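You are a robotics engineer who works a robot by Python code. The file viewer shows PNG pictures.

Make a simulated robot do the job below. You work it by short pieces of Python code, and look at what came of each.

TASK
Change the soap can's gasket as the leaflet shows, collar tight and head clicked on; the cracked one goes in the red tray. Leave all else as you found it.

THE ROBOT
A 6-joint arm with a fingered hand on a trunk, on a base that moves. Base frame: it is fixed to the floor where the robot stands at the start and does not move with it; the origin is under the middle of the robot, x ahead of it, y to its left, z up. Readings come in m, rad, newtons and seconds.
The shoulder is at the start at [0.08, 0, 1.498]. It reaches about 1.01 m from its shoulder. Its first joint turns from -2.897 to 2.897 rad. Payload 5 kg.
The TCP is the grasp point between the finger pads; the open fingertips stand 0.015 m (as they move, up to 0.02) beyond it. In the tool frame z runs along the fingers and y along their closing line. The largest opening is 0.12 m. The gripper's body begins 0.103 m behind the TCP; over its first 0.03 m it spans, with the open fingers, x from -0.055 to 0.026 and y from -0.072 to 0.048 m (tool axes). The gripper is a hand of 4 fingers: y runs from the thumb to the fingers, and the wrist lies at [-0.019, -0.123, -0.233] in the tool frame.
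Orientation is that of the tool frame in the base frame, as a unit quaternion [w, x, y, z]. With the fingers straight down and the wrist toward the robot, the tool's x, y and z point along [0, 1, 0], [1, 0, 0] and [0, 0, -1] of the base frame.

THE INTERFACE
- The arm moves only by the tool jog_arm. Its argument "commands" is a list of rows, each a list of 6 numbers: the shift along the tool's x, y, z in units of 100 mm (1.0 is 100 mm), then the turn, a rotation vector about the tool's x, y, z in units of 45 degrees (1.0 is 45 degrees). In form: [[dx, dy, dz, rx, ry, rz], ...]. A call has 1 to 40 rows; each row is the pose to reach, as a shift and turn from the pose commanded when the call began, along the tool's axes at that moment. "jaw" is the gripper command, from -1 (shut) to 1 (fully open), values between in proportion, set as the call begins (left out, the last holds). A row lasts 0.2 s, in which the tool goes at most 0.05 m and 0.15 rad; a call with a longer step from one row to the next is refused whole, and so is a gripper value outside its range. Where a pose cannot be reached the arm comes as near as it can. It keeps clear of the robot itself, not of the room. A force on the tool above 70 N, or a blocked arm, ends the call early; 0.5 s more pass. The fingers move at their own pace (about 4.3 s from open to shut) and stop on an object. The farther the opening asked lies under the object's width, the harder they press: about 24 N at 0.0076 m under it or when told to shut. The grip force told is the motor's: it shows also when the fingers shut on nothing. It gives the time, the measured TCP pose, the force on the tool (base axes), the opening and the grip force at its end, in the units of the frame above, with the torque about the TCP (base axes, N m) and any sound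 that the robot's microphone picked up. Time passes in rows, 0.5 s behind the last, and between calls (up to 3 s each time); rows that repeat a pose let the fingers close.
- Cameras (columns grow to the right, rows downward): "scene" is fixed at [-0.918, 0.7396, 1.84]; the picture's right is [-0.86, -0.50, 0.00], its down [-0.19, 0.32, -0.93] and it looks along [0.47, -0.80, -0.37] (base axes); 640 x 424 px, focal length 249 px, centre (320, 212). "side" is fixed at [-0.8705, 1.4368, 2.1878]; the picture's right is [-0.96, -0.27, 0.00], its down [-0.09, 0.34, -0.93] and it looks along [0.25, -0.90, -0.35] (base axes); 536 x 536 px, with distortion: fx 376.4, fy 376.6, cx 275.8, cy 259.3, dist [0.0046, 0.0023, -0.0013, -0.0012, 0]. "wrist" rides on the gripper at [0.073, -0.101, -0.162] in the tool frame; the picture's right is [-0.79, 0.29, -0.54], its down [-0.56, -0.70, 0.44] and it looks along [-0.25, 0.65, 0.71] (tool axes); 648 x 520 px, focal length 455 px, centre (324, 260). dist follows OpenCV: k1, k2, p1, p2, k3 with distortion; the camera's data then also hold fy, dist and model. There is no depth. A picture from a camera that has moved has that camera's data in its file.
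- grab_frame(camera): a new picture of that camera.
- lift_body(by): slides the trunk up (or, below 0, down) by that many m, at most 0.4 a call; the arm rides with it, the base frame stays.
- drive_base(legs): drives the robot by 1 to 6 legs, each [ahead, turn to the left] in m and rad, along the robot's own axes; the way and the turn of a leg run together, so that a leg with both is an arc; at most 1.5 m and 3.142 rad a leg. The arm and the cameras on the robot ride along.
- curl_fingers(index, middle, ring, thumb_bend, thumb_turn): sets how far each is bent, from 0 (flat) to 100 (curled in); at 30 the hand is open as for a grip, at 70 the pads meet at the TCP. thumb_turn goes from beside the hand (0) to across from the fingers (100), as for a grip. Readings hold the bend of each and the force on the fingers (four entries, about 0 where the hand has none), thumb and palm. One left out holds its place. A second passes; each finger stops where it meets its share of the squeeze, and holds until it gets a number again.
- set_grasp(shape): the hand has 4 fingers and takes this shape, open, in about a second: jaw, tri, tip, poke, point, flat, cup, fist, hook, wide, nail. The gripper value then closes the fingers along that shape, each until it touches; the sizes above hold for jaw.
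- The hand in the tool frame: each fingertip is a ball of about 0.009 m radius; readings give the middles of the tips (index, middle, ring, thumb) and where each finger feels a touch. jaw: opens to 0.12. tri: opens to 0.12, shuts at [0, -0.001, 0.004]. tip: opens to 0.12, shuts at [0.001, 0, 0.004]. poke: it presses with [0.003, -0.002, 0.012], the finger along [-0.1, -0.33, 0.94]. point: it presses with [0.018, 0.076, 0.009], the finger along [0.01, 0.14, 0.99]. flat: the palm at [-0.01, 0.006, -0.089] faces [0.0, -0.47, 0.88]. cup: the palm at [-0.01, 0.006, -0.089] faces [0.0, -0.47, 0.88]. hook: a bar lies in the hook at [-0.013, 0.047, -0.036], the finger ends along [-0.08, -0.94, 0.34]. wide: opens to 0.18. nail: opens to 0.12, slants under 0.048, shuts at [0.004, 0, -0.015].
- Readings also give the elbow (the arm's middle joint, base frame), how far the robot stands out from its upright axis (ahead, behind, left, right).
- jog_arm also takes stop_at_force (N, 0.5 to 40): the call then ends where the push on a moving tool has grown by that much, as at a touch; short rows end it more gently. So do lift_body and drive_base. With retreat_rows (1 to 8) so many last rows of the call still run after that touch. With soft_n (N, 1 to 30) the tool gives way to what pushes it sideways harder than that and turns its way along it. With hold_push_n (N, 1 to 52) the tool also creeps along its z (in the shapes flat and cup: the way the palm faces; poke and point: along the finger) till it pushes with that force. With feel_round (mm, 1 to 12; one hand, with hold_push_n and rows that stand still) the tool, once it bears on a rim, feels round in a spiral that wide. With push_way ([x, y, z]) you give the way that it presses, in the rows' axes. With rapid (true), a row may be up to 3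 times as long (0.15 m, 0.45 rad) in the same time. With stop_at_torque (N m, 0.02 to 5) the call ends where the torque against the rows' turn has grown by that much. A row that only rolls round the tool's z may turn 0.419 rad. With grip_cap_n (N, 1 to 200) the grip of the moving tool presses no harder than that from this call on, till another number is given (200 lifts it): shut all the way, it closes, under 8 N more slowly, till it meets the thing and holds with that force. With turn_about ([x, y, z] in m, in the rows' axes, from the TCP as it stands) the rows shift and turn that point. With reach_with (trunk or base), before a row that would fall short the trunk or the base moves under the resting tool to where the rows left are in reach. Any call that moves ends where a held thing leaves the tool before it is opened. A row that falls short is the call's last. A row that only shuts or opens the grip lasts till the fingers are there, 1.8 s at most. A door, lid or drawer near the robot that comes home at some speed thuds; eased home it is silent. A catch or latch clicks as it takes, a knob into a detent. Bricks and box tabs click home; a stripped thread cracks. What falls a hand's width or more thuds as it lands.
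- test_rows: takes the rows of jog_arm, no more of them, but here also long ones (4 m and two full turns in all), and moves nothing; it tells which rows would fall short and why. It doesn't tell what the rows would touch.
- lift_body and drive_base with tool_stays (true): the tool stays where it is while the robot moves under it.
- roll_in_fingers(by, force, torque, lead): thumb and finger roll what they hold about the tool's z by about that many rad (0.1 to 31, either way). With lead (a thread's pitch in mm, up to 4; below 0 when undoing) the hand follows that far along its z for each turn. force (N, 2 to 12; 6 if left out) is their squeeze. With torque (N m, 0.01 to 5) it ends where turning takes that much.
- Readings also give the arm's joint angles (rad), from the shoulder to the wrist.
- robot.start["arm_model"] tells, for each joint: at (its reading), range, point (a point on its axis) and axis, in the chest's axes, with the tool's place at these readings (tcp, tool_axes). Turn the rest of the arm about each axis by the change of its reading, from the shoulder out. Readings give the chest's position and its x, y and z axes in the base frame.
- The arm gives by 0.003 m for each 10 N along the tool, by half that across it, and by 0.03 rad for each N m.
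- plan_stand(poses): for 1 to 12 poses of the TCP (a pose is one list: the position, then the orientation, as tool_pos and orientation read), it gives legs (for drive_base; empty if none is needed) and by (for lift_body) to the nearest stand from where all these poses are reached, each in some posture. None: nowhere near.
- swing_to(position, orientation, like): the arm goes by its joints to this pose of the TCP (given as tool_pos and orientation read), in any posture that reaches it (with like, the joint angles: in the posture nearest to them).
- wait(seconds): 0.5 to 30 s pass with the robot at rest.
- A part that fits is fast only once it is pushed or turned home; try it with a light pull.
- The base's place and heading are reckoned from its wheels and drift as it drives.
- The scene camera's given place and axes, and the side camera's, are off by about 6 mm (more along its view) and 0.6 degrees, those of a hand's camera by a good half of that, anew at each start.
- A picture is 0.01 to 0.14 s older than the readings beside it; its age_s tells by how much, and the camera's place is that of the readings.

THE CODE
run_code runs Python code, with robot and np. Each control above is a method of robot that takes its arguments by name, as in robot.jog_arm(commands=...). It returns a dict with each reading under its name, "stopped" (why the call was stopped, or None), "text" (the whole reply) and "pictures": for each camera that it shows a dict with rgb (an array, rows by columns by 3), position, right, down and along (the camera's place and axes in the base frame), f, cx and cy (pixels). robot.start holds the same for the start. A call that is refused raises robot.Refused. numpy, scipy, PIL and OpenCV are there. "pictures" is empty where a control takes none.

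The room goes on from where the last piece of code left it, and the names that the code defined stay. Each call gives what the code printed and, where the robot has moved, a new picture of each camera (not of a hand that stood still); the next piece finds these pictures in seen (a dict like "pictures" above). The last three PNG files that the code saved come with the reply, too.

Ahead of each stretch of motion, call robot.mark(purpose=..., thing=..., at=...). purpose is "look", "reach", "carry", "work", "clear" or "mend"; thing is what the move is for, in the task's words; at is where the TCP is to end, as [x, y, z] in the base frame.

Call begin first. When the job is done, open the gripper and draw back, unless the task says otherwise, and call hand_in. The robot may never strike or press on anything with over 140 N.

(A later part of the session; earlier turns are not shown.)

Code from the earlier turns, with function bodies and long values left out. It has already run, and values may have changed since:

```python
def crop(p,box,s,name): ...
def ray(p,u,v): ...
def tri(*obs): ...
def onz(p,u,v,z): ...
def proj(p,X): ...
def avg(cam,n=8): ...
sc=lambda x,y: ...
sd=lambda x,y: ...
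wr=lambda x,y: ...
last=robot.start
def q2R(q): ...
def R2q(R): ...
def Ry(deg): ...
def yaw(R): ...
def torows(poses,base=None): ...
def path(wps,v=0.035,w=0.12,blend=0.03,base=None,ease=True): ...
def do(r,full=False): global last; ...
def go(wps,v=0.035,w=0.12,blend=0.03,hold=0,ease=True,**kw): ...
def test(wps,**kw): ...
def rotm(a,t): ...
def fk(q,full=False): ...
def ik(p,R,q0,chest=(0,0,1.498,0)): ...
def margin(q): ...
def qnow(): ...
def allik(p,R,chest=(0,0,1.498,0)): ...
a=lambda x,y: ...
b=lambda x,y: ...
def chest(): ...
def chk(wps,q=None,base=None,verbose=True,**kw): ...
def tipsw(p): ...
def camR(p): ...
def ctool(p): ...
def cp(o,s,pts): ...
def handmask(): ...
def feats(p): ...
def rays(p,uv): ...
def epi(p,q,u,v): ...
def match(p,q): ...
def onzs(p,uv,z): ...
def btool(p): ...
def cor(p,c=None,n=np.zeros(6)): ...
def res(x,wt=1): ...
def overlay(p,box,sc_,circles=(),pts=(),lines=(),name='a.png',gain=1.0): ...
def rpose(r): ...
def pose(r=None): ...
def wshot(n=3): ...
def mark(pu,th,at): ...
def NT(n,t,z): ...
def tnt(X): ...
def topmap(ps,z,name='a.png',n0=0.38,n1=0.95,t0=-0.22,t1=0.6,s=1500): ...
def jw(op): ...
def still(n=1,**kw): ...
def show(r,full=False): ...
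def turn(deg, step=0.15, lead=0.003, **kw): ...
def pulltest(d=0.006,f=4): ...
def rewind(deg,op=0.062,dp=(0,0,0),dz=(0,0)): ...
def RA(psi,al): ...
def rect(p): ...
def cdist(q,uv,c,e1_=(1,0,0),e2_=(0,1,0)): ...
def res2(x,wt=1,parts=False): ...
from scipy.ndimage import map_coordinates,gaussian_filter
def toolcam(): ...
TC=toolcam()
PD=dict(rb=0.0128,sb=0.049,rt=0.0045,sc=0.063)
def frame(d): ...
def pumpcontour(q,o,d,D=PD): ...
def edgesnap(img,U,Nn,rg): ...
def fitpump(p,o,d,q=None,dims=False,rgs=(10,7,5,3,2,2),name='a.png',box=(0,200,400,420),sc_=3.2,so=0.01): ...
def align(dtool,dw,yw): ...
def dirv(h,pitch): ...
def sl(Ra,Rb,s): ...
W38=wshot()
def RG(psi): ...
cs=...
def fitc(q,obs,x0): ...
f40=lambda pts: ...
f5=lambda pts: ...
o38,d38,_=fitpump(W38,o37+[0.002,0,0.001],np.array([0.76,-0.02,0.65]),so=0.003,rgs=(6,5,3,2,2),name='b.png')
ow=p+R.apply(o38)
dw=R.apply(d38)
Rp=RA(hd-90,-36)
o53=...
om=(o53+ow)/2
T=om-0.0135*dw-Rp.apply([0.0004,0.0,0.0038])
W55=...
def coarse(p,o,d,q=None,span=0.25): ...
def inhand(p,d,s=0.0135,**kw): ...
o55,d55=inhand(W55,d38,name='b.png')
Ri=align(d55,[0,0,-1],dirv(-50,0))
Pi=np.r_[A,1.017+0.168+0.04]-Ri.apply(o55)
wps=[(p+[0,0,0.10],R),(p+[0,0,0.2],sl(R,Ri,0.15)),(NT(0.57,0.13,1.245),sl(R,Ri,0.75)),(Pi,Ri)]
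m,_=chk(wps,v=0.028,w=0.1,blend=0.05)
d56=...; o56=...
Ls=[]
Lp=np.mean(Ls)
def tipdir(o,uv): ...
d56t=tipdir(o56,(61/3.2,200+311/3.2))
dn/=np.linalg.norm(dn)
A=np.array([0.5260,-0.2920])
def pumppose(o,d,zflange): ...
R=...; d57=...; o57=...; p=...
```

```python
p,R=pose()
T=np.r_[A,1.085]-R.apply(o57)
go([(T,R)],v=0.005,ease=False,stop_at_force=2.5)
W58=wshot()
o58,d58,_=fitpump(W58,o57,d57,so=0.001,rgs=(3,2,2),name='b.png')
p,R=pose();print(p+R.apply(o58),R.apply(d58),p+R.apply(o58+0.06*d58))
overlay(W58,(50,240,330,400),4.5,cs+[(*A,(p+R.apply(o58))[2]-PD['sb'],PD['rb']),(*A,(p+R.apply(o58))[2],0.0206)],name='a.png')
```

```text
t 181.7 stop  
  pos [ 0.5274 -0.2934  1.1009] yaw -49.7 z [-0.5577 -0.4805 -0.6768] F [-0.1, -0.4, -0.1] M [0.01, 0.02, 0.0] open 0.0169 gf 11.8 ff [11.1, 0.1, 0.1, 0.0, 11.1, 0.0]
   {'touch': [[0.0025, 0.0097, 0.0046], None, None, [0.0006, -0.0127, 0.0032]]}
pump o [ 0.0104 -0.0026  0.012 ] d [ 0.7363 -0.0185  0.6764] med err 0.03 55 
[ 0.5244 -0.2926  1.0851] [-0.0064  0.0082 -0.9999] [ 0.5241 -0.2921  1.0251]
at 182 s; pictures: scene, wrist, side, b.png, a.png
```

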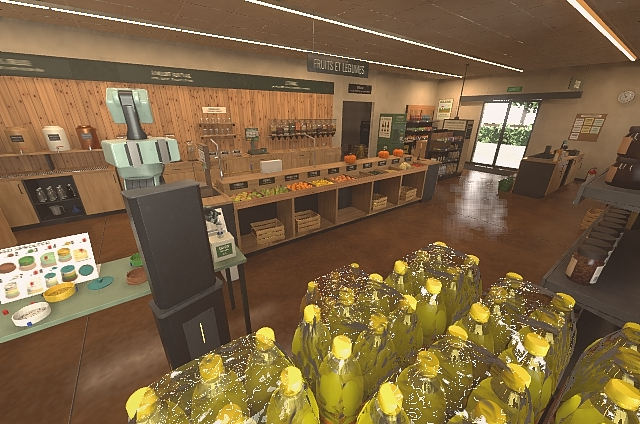

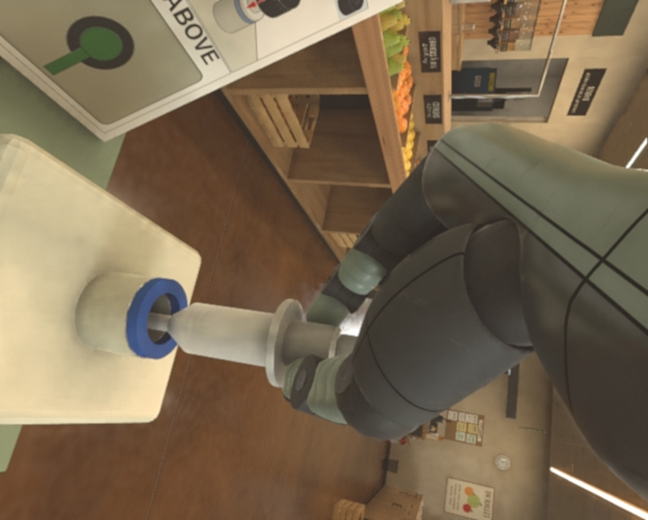

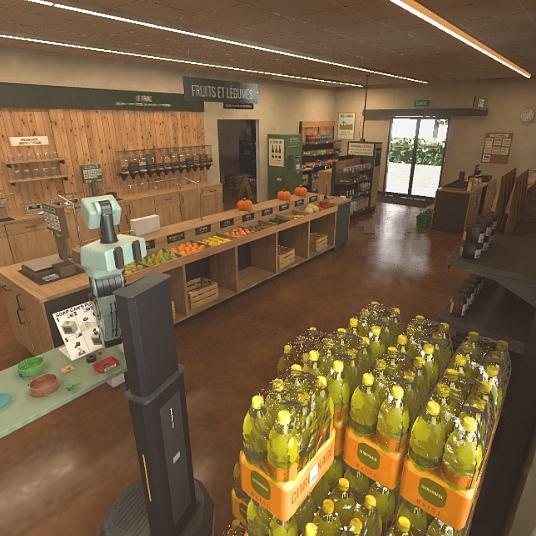

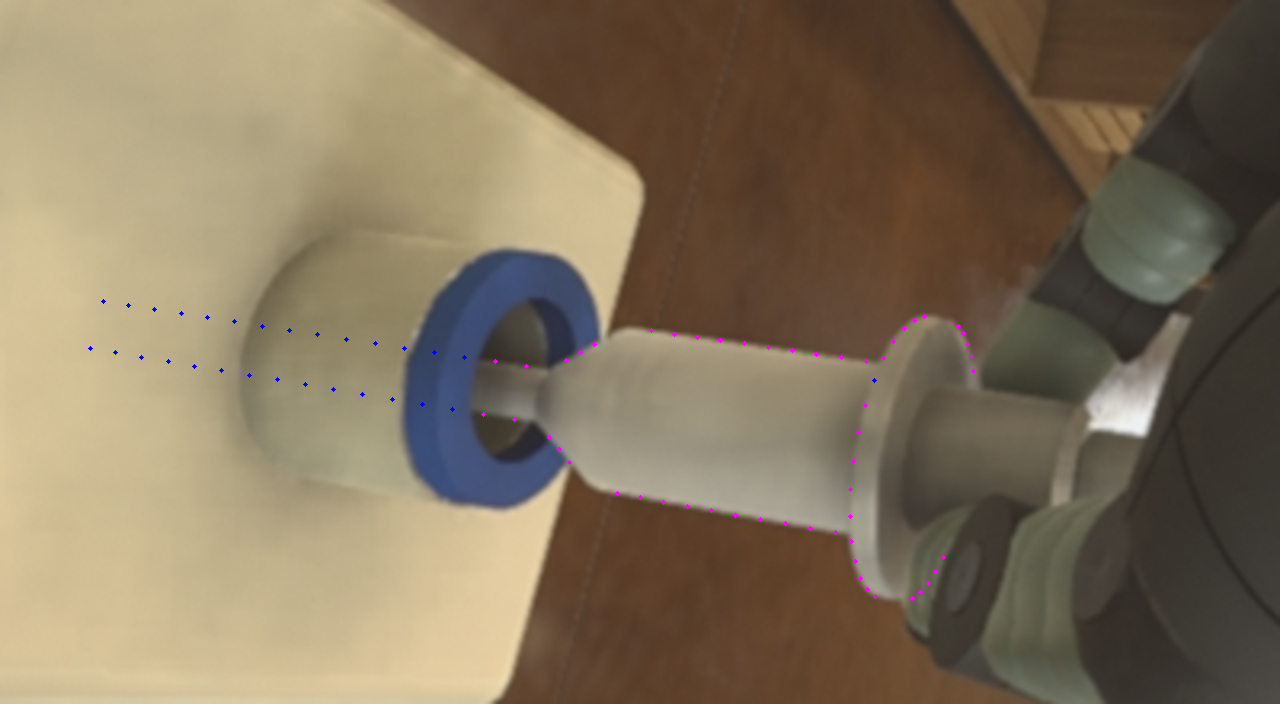

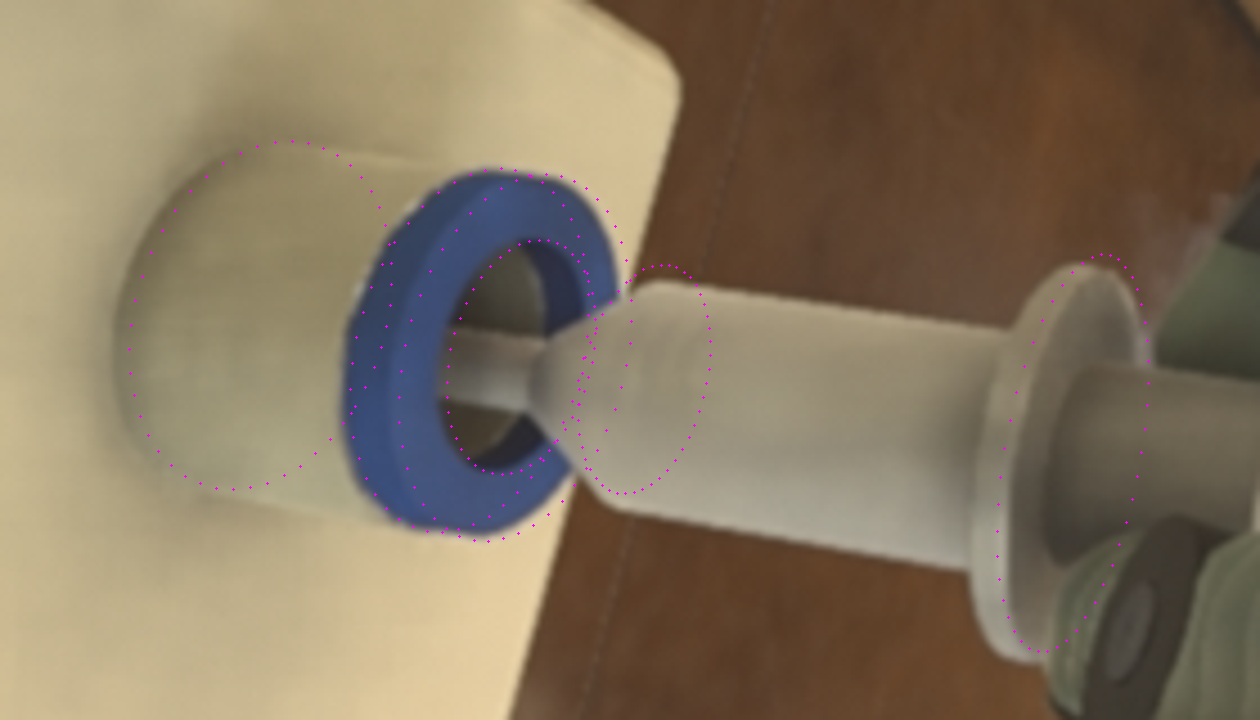

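```python
p,R=pose()
dxy=np.array([0.0018,0.0001])
mark('carry','pump',p+[*dxy,-0.066])
go([(p+[*dxy,-0.008],R),(p+[*dxy,-0.071],R)],v=0.004,blend=0.002,ease=False,stop_at_force=5)
W59=wshot()
p,R=pose();print(p+R.apply(o58),last['fingertips'])
cs=[(*A,1.0198,0.0208),(*A,1.0168,0.0208),(*A,1.0106,0.0208),(*A,1.0423,0.0114),(*A,1.060,0.0082),(*A,1.075,0.005),(*A,0.981,0.0208)]
overlay(W59,(150,230,400,450),4.5,cs,name='a.png')
```

```text
t 186.0 stop stopped in row 18: the force on the tool changed by as much as was asked; the commanded pose now lies on the r 
  pos [ 0.5296 -0.2942  1.0351] yaw -49.7 z [-0.5577 -0.4805 -0.6768] F [0.3, 0.7, 0.5] M [-0.01, 0.03, 0.01] open 0.0156 gf 12.2 ff [10.7, 0.0, 0.1, 0.0, 11.4, 0.0]
   {'touch': [[0.0013, 0.0093, 0.0052], None, None, [-0.0002, -0.013, 0.003]]}
[ 0.5266 -0.2934  1.0193] [[0.0014, 0.0148, 0.0046], [-0.0127, -0.0029, -0.0686], [-0.0328, -0.0053, -0.0763], [-0.0008, -0.0197, 0.0035]]
at 186 s; pictures: scene, wrist, side, a.png
```

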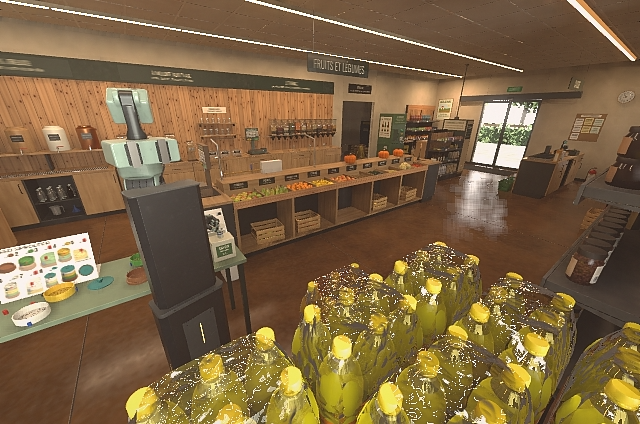

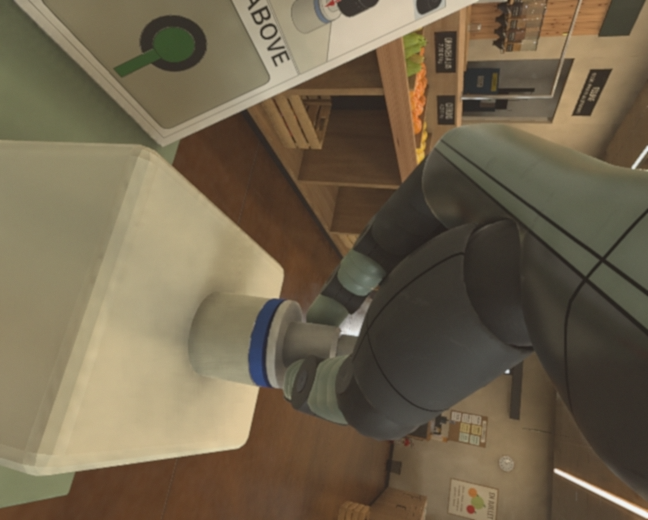

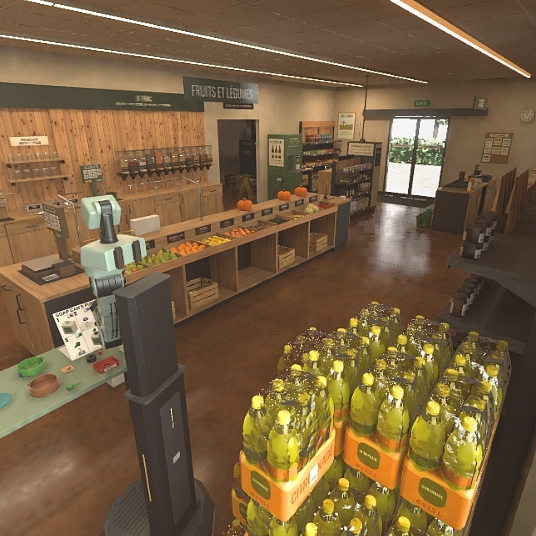

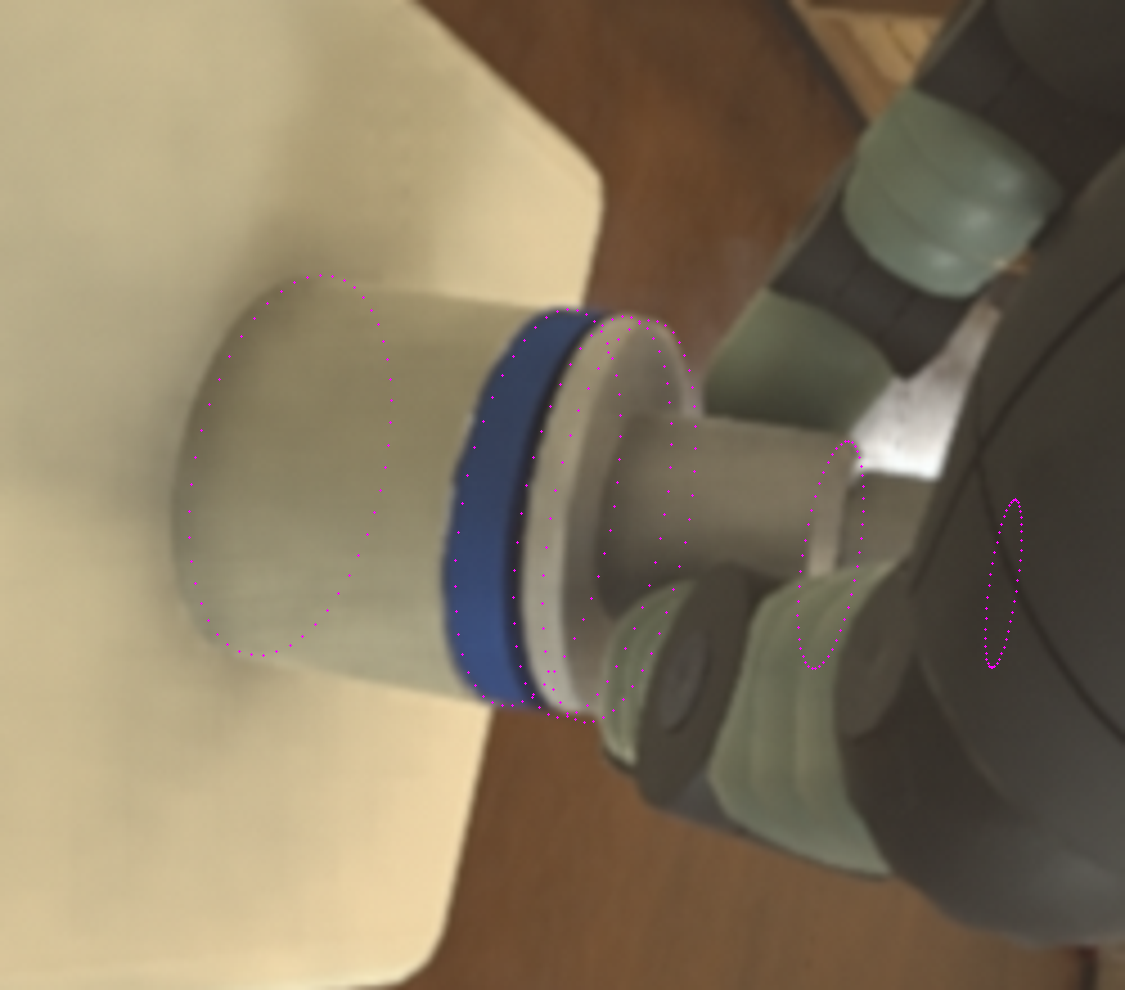

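```python
p,R=pose()
back=p-R.apply([0,0,0.08])
mark('clear','pump',back)
still(jaw=jw(0.045))
W60=wshot()
go([(back,R)],v=0.025)
W61=wshot()
overlay(W60,(150,230,400,450),4.5,cs,name='a.png');overlay(W61,(120,260,370,480),4.5,cs,name='b.png')
```

```text
t 187.9 stop  
  pos [ 0.5304 -0.2938  1.0373] yaw -49.7 z [-0.5577 -0.4805 -0.6768] F [0.7, 0.9, -0.8] M [-0.02, 0.03, 0.0] open 0.0465 gf 0.1 ff [0.0, 0.0, 0.1, 0.1, 0.0, 0.1]
   {'mean force': [0.05, 0.65, 0.43]}
t 189.6 stop  
  pos [ 0.5731 -0.2556  1.0885] yaw -49.7 z [-0.5577 -0.4805 -0.6768] F [0.3, 1.0, 0.4] M [0.01, 0.01, -0.01] open 0.0464 gf 0.0 ff [0.0, 0.1, 0.0, 0.1, 0.1, 0.0]
at 190 s; pictures: scene, wrist, side, a.png, b.png
```

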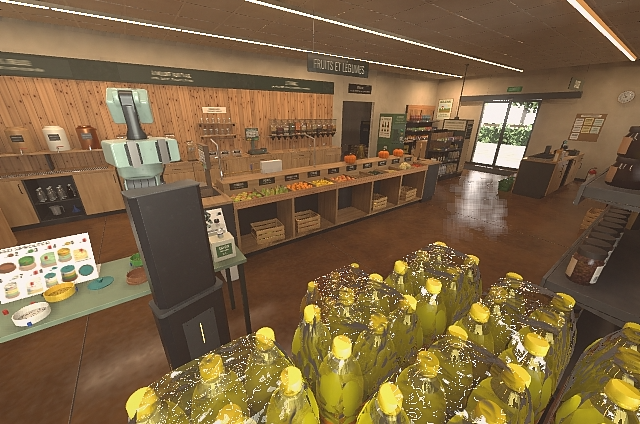

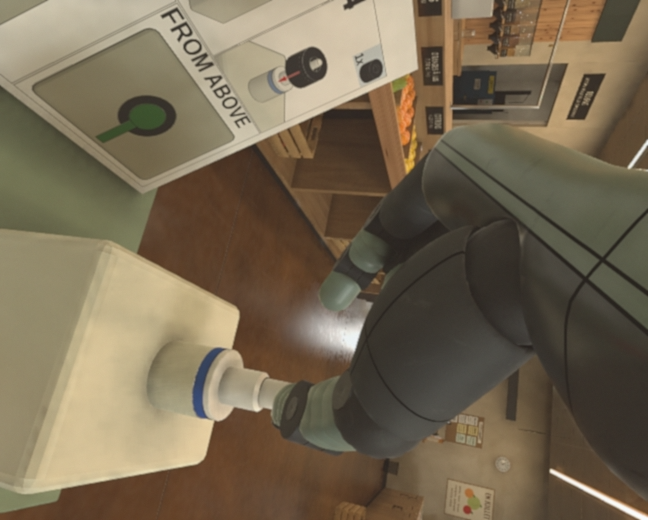

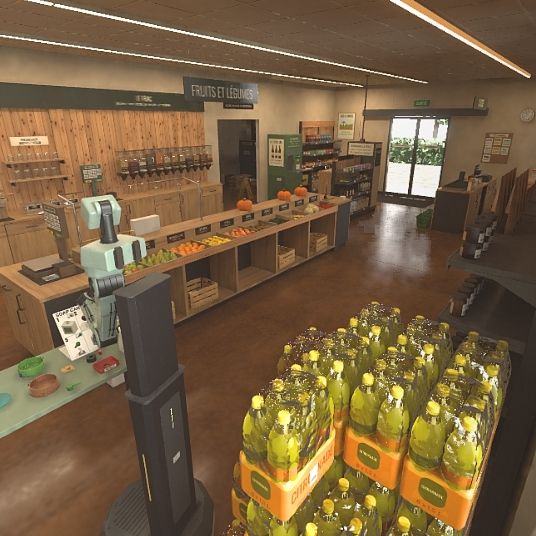

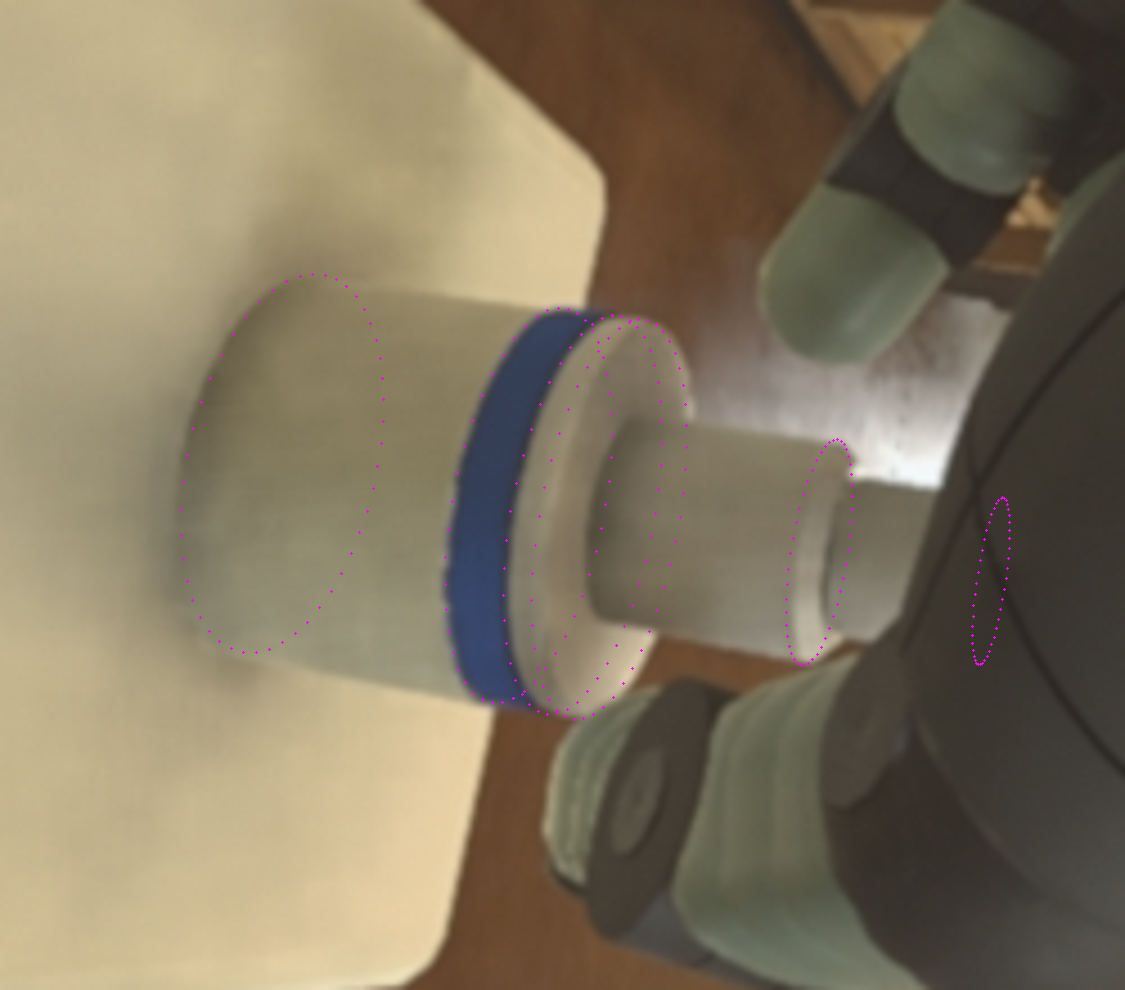

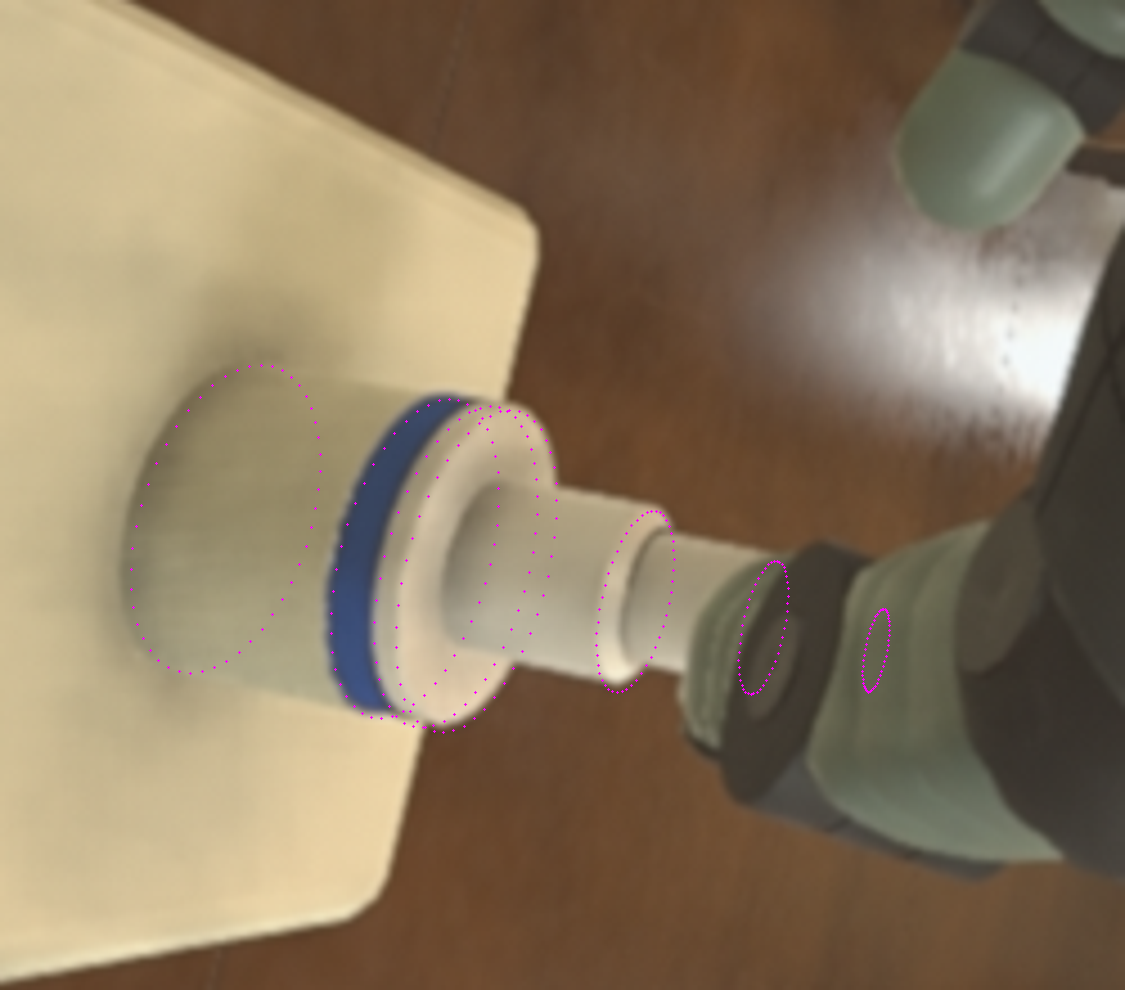

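```python
p,R=pose()
T=np.array([0.7033,-0.1070,0.844]);Rq=Ry(-24)
wps=[(NT(0.665,0.16,1.06),sl(R,Rq,0.7)),(T+[0,0,0.11],Rq),(T+[0,0,0.045],Rq)]
m,_=chk(wps)
if m>0.1:
    mark('reach','collar',T)
    do(robot.set_grasp(shape='tri'))
    go(wps,jaw=jw(0.068),blend=0.04,grip_cap_n=200)
    W62=wshot()
    cc=[(*T[:2],0.847,0.0268),(*T[:2],0.847,0.012),(*T[:2],0.82,0.0268)]
    overlay(W62,(170,280,370,460),5,cc,name='a.png')
```

```text
rows 13 min margin 0.64 q end [ 0.5214  0.3928  1.0719  0.2101 -0.8468 -0.3515]
t 190.5 stop  
  pos [ 0.5732 -0.2559  1.0886] yaw -49.7 z [-0.5577 -0.4805 -0.6768] F [-0.2, 0.6, -0.2] M [0.0, 0.02, 0.0] open 0.1119 gf 0.1 ff [0.0, 0.0, 0.0, 0.0, 0.1, 0.0]
t 193.7 stop  
  pos [ 0.7034 -0.1065  0.8868] yaw -24.2 z [-0.005  -0.0033 -1.    ] F [0.0, 0.1, 0.6] M [0.01, 0.0, 0.0] open 0.067 gf 0.1 ff [0.0, 0.1, 0.0, 0.1, 0.0, 0.0]
at 194 s; pictures: scene, wrist, side, a.png
```

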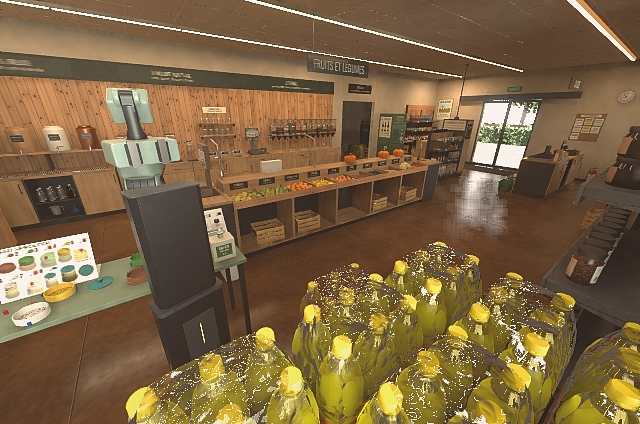

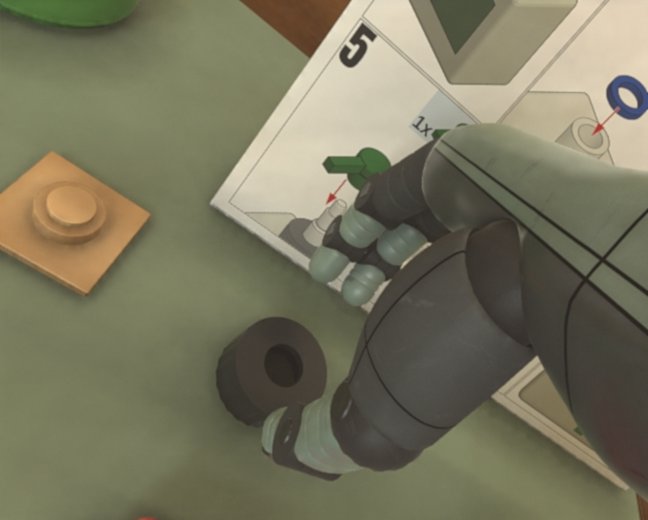

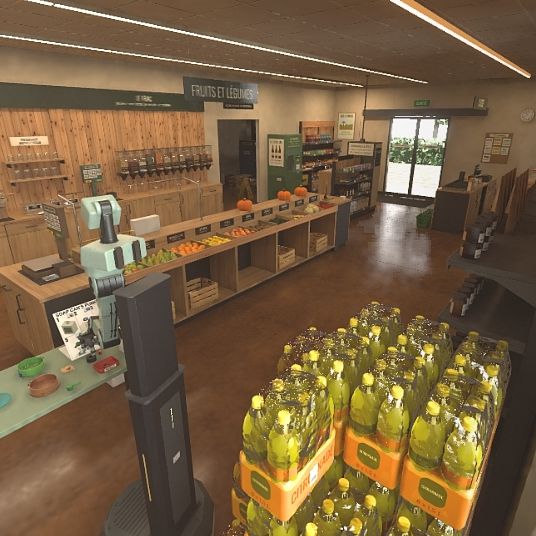

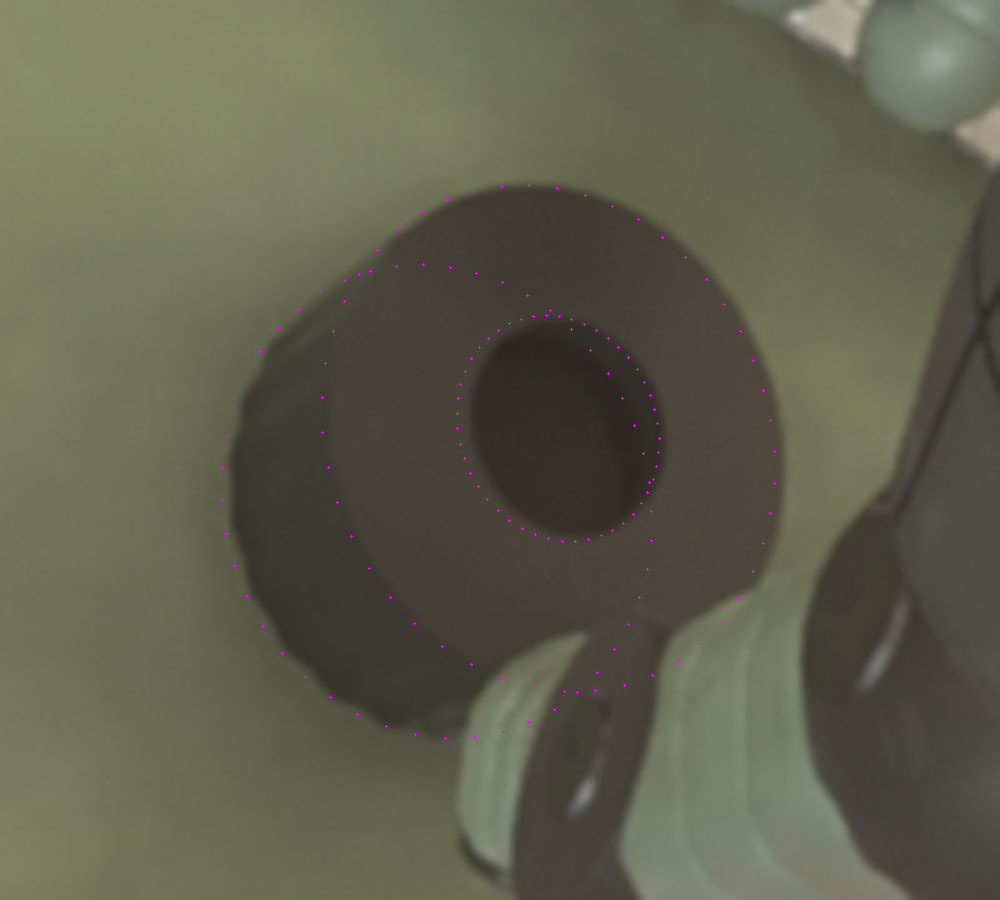

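```python
T=np.array([0.7031,-0.1079,0.843])
go([(T,Rq)],v=0.012)
if not last['stopped'] and abs(last['ft_force'][2])<3:
    still(jaw=-1);print(last['fingertips'])
    W63=wshot();cpick=pose()
    overlay(W63,(210,250,410,430),5,cc,name='b.png',gain=1.3)
    p,R=pose()
    Rc=Ry(18)*Ry(yaw(R)).inv()*R
    wps=[(p+[0,0,0.16],R),(NT(0.65,0.09,1.125),sl(R,Rc,0.6)),((*A,1.13),Rc),((*A,1.108),Rc)]
    m,_=chk(wps,v=0.03,blend=0.02)
    if m>0.1 and last['opening']>0.04:
        mark('carry','collar',(*A,1.03))
        go(wps,v=0.03,blend=0.02);print(last['fingertips'])
        W64=wshot()
        overlay(W64,(170,270,390,460),5,cs,name='a.png',gain=1.1)
```

```text
t 195.3 stop  
  pos [ 0.7024 -0.1081  0.8431] yaw -24.1 z [ 0.0028 -0.0006 -1.    ] F [-0.4, 0.7, 0.5] M [0.02, -0.02, -0.04] open 0.067 gf 0.1 ff [0.1, 0.1, 0.0, 0.0, 0.0, 0.0]
t 197.0 stop  
  pos [ 0.7023 -0.1079  0.8429] yaw -24.1 z [ 0.0028 -0.0006 -1.    ] F [0.3, -0.1, 0.1] M [-0.01, -0.03, 0.0] open 0.0451 gf 24.4 ff [10.7, 11.6, 0.0, 0.0, 22.8, 0.0]
   {'mean force': [-0.04, 0.12, 0.15], 'touch': [[0.0099, 0.0261, 0.0044], [-0.0102, 0.024, 0.0033], None, [0.001, -0.0269, 0.0021]]}
[[0.0126, 0.0321, 0.004], [-0.0109, 0.0312, 0.0044], [-0.033, -0.0077, -0.072], [0.0018, -0.0323, 0.0024]]
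rows 19 min margin 0.24 q end [ 1.0337  0.7727  1.0502  0.6573 -1.7341 -1.3669]
t 201.3 stop  
  pos [ 0.5257 -0.2933  1.1076] yaw 18.1 z [ 0.0023  0.0032 -1.    ] F [0.3, 0.6, -0.2] M [0.02, -0.03, 0.01] open 0.0439 gf 24.0 ff [11.6, 11.7, 0.1, 0.1, 22.3, 0.0]
   {'touch': [[0.0089, 0.0262, 0.0054], [-0.0087, 0.0253, 0.0053], None, [0.0003, -0.0257, 0.0031]]}
[[0.0112, 0.0318, 0.0044], [-0.0114, 0.0308, 0.0055], [-0.0326, -0.0046, -0.078], [0.0003, -0.0327, 0.0031]]
at 201 s; pictures: scene, wrist, side, b.png, a.png
```

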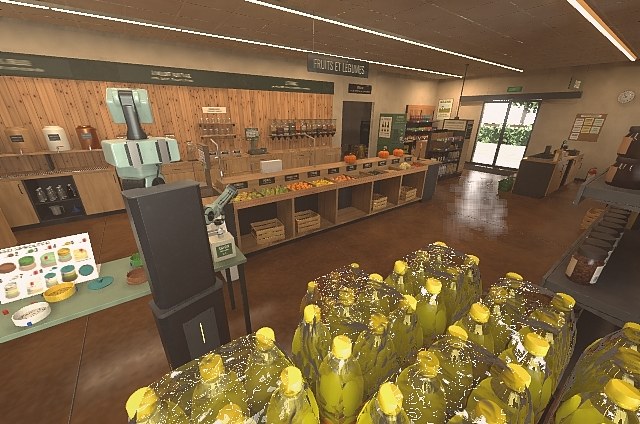

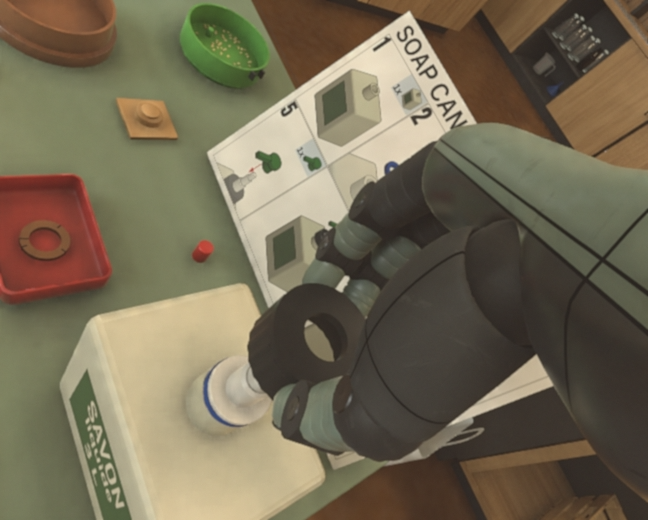

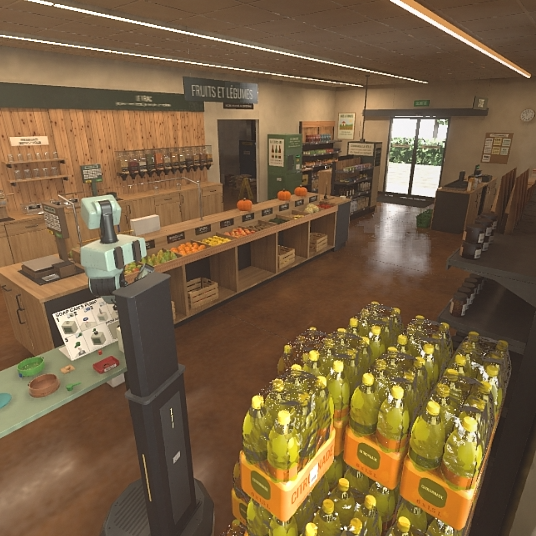

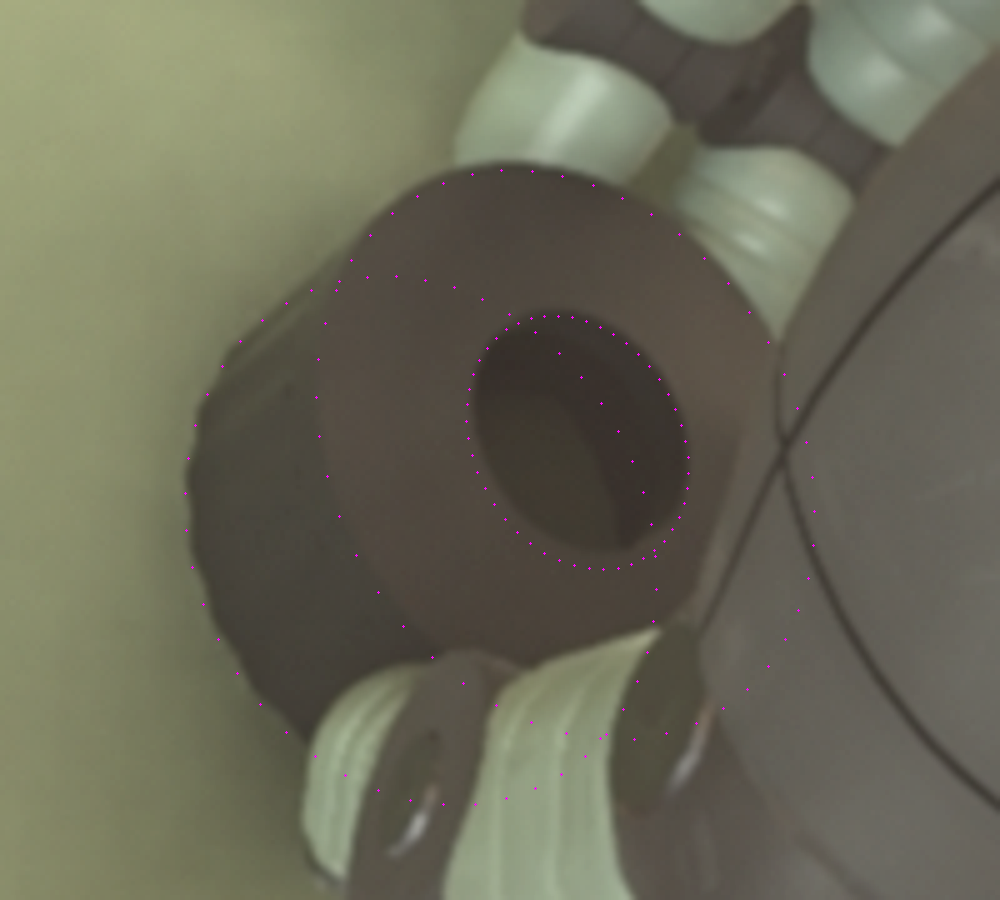

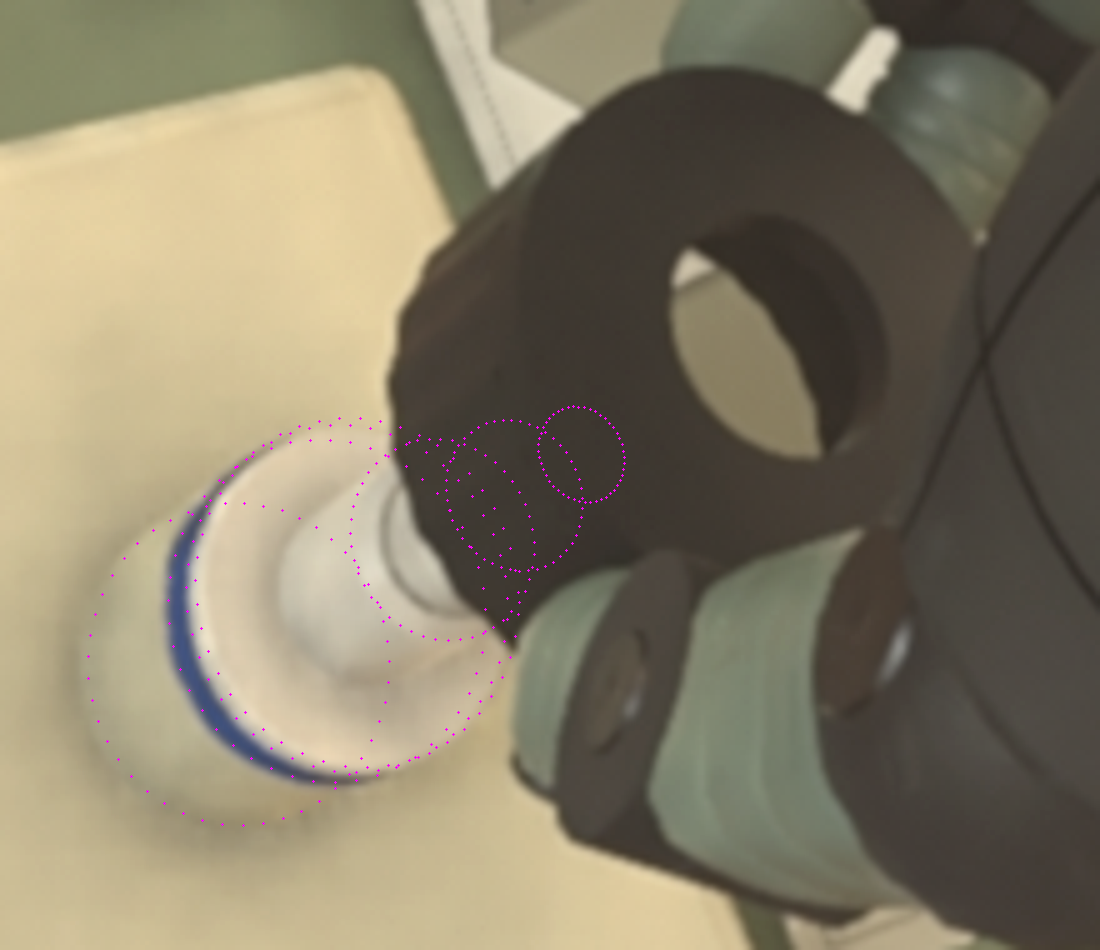

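```python
p,R=pose()
go([((0.5259,-0.2921,1.047),Ry(18))],v=0.012)
W65=wshot()
p,R=pose()
overlay(W65,(210,260,410,440),5.5,cs[2:]+[(*A,p[2]+0.0045,0.0116),(*A,p[2]+0.0045,0.0268)],name='a.png',gain=1.2)
```

```text
t 203.4 stop  
  pos [ 0.5266 -0.292   1.0473] yaw 18.1 z [ 0.0023  0.0032 -1.    ] F [-0.7, -0.1, 0.1] M [0.03, 0.0, 0.0] open 0.0437 gf 24.7 ff [11.5, 11.7, 0.0, 0.1, 22.2, 0.0]
   {'touch': [[0.0098, 0.0261, 0.0047], [-0.0089, 0.025, 0.0052], None, [-0.0005, -0.0254, 0.0033]]}
at 203 s; pictures: scene, wrist, side, a.png
```

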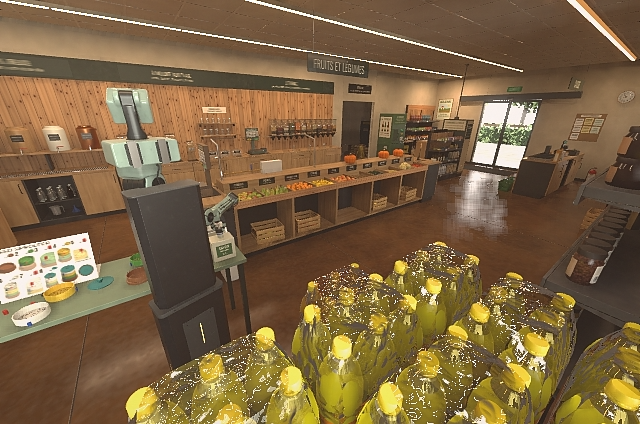

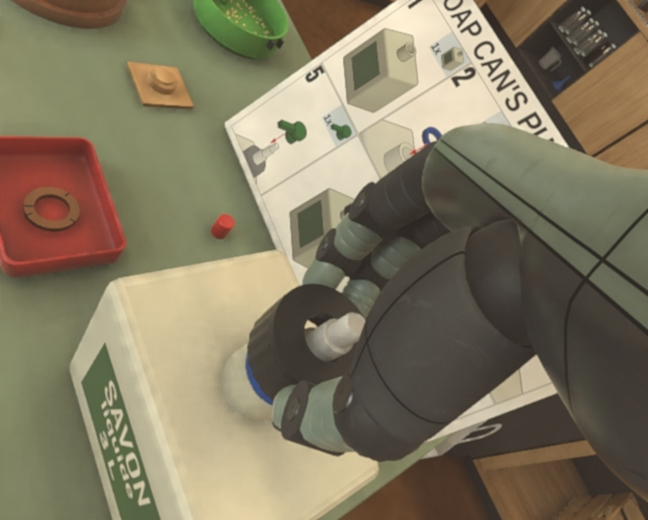

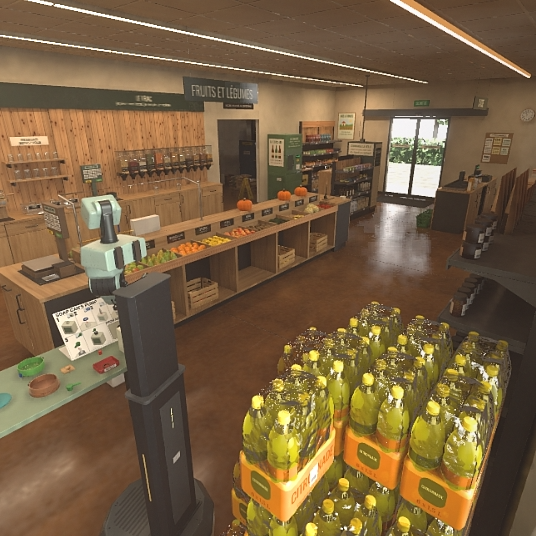

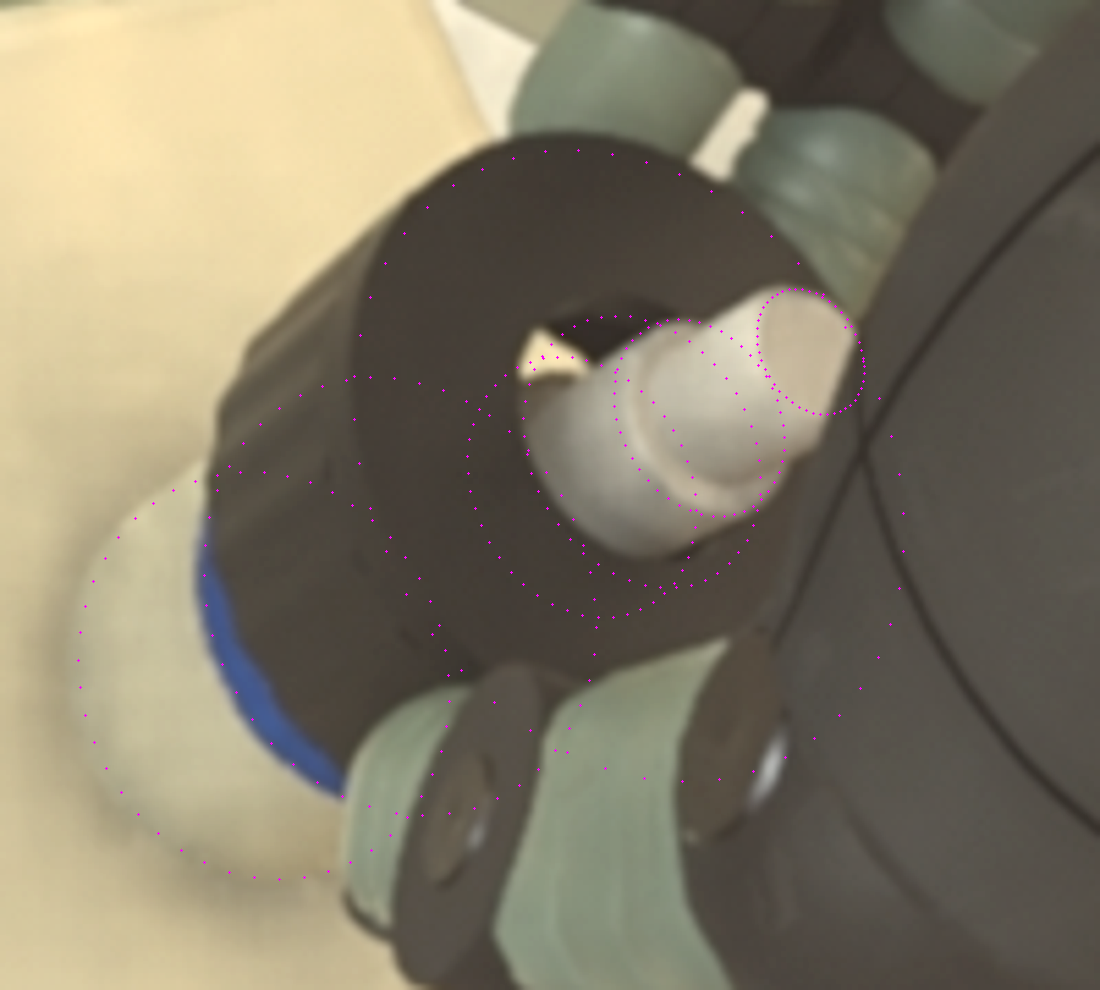

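```python
f65=lambda pts:cp((210,260),5.5,pts)
q=cor(W65);p,R=btool(W65)
for dz in (0.0035,0.0045,0.0055):
    zt=p[2]+dz
    r_=fitc(q,[(f65([(570,131),(500,141),(440,175),(660,148),(740,197),(820,282)]),zt,0.0268),(f65([(538,330),(518,385),(532,460),(580,525),(650,557),(620,295)]),zt,0.0115),(f65([(218,415),(208,490),(230,605),(280,705),(340,778)]),zt-0.0268,0.0268)],A)
    print(dz,r_)
    if dz==0.0045: ccx=r_[0]
dxy=np.array([0.5260,-0.2920])-ccx;print(dxy)
p,R=pose()
if np.linalg.norm(dxy)<0.0035:
    go([(p+[*dxy,-0.002],R),(p+[*dxy,-0.024],R)],v=0.002,blend=0.0005,ease=False,stop_at_force=5)
    W66=wshot()
    p,R=pose()
    overlay(W66,(210,260,410,440),5.5,cs[2:]+[(*A,p[2]+0.0045,0.0116),(*A,p[2]+0.0045,0.0268)],name='a.png',gain=1.2)
```

```text
0.0035 (array([ 0.5281, -0.2906]), np.float64(0.5919103392197075))
0.0045 (array([ 0.5274, -0.2905]), np.float64(0.5810202082996133))
0.0055 (array([ 0.5267, -0.2905]), np.float64(0.653944573195662))
[-0.0014 -0.0015]
t 205.5 stop stopped in row 8: the force on the tool changed by as much as was asked; the commanded pose now lies on the ro 
  pos [ 0.5262 -0.2949  1.0393] yaw 18.1 z [ 0.0051  0.0037 -1.    ] F [0.4, -0.2, 2.1] M [0.01, -0.01, 0.01] open 0.0437 gf 24.1 ff [11.8, 11.7, 0.1, 0.1, 22.4, 0.1]
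   {'touch': [[0.0085, 0.0257, 0.0054], [-0.0086, 0.0254, 0.005], None, [0.0, -0.0261, 0.0032]]}
at 206 s; pictures: scene, wrist, side, a.png
```

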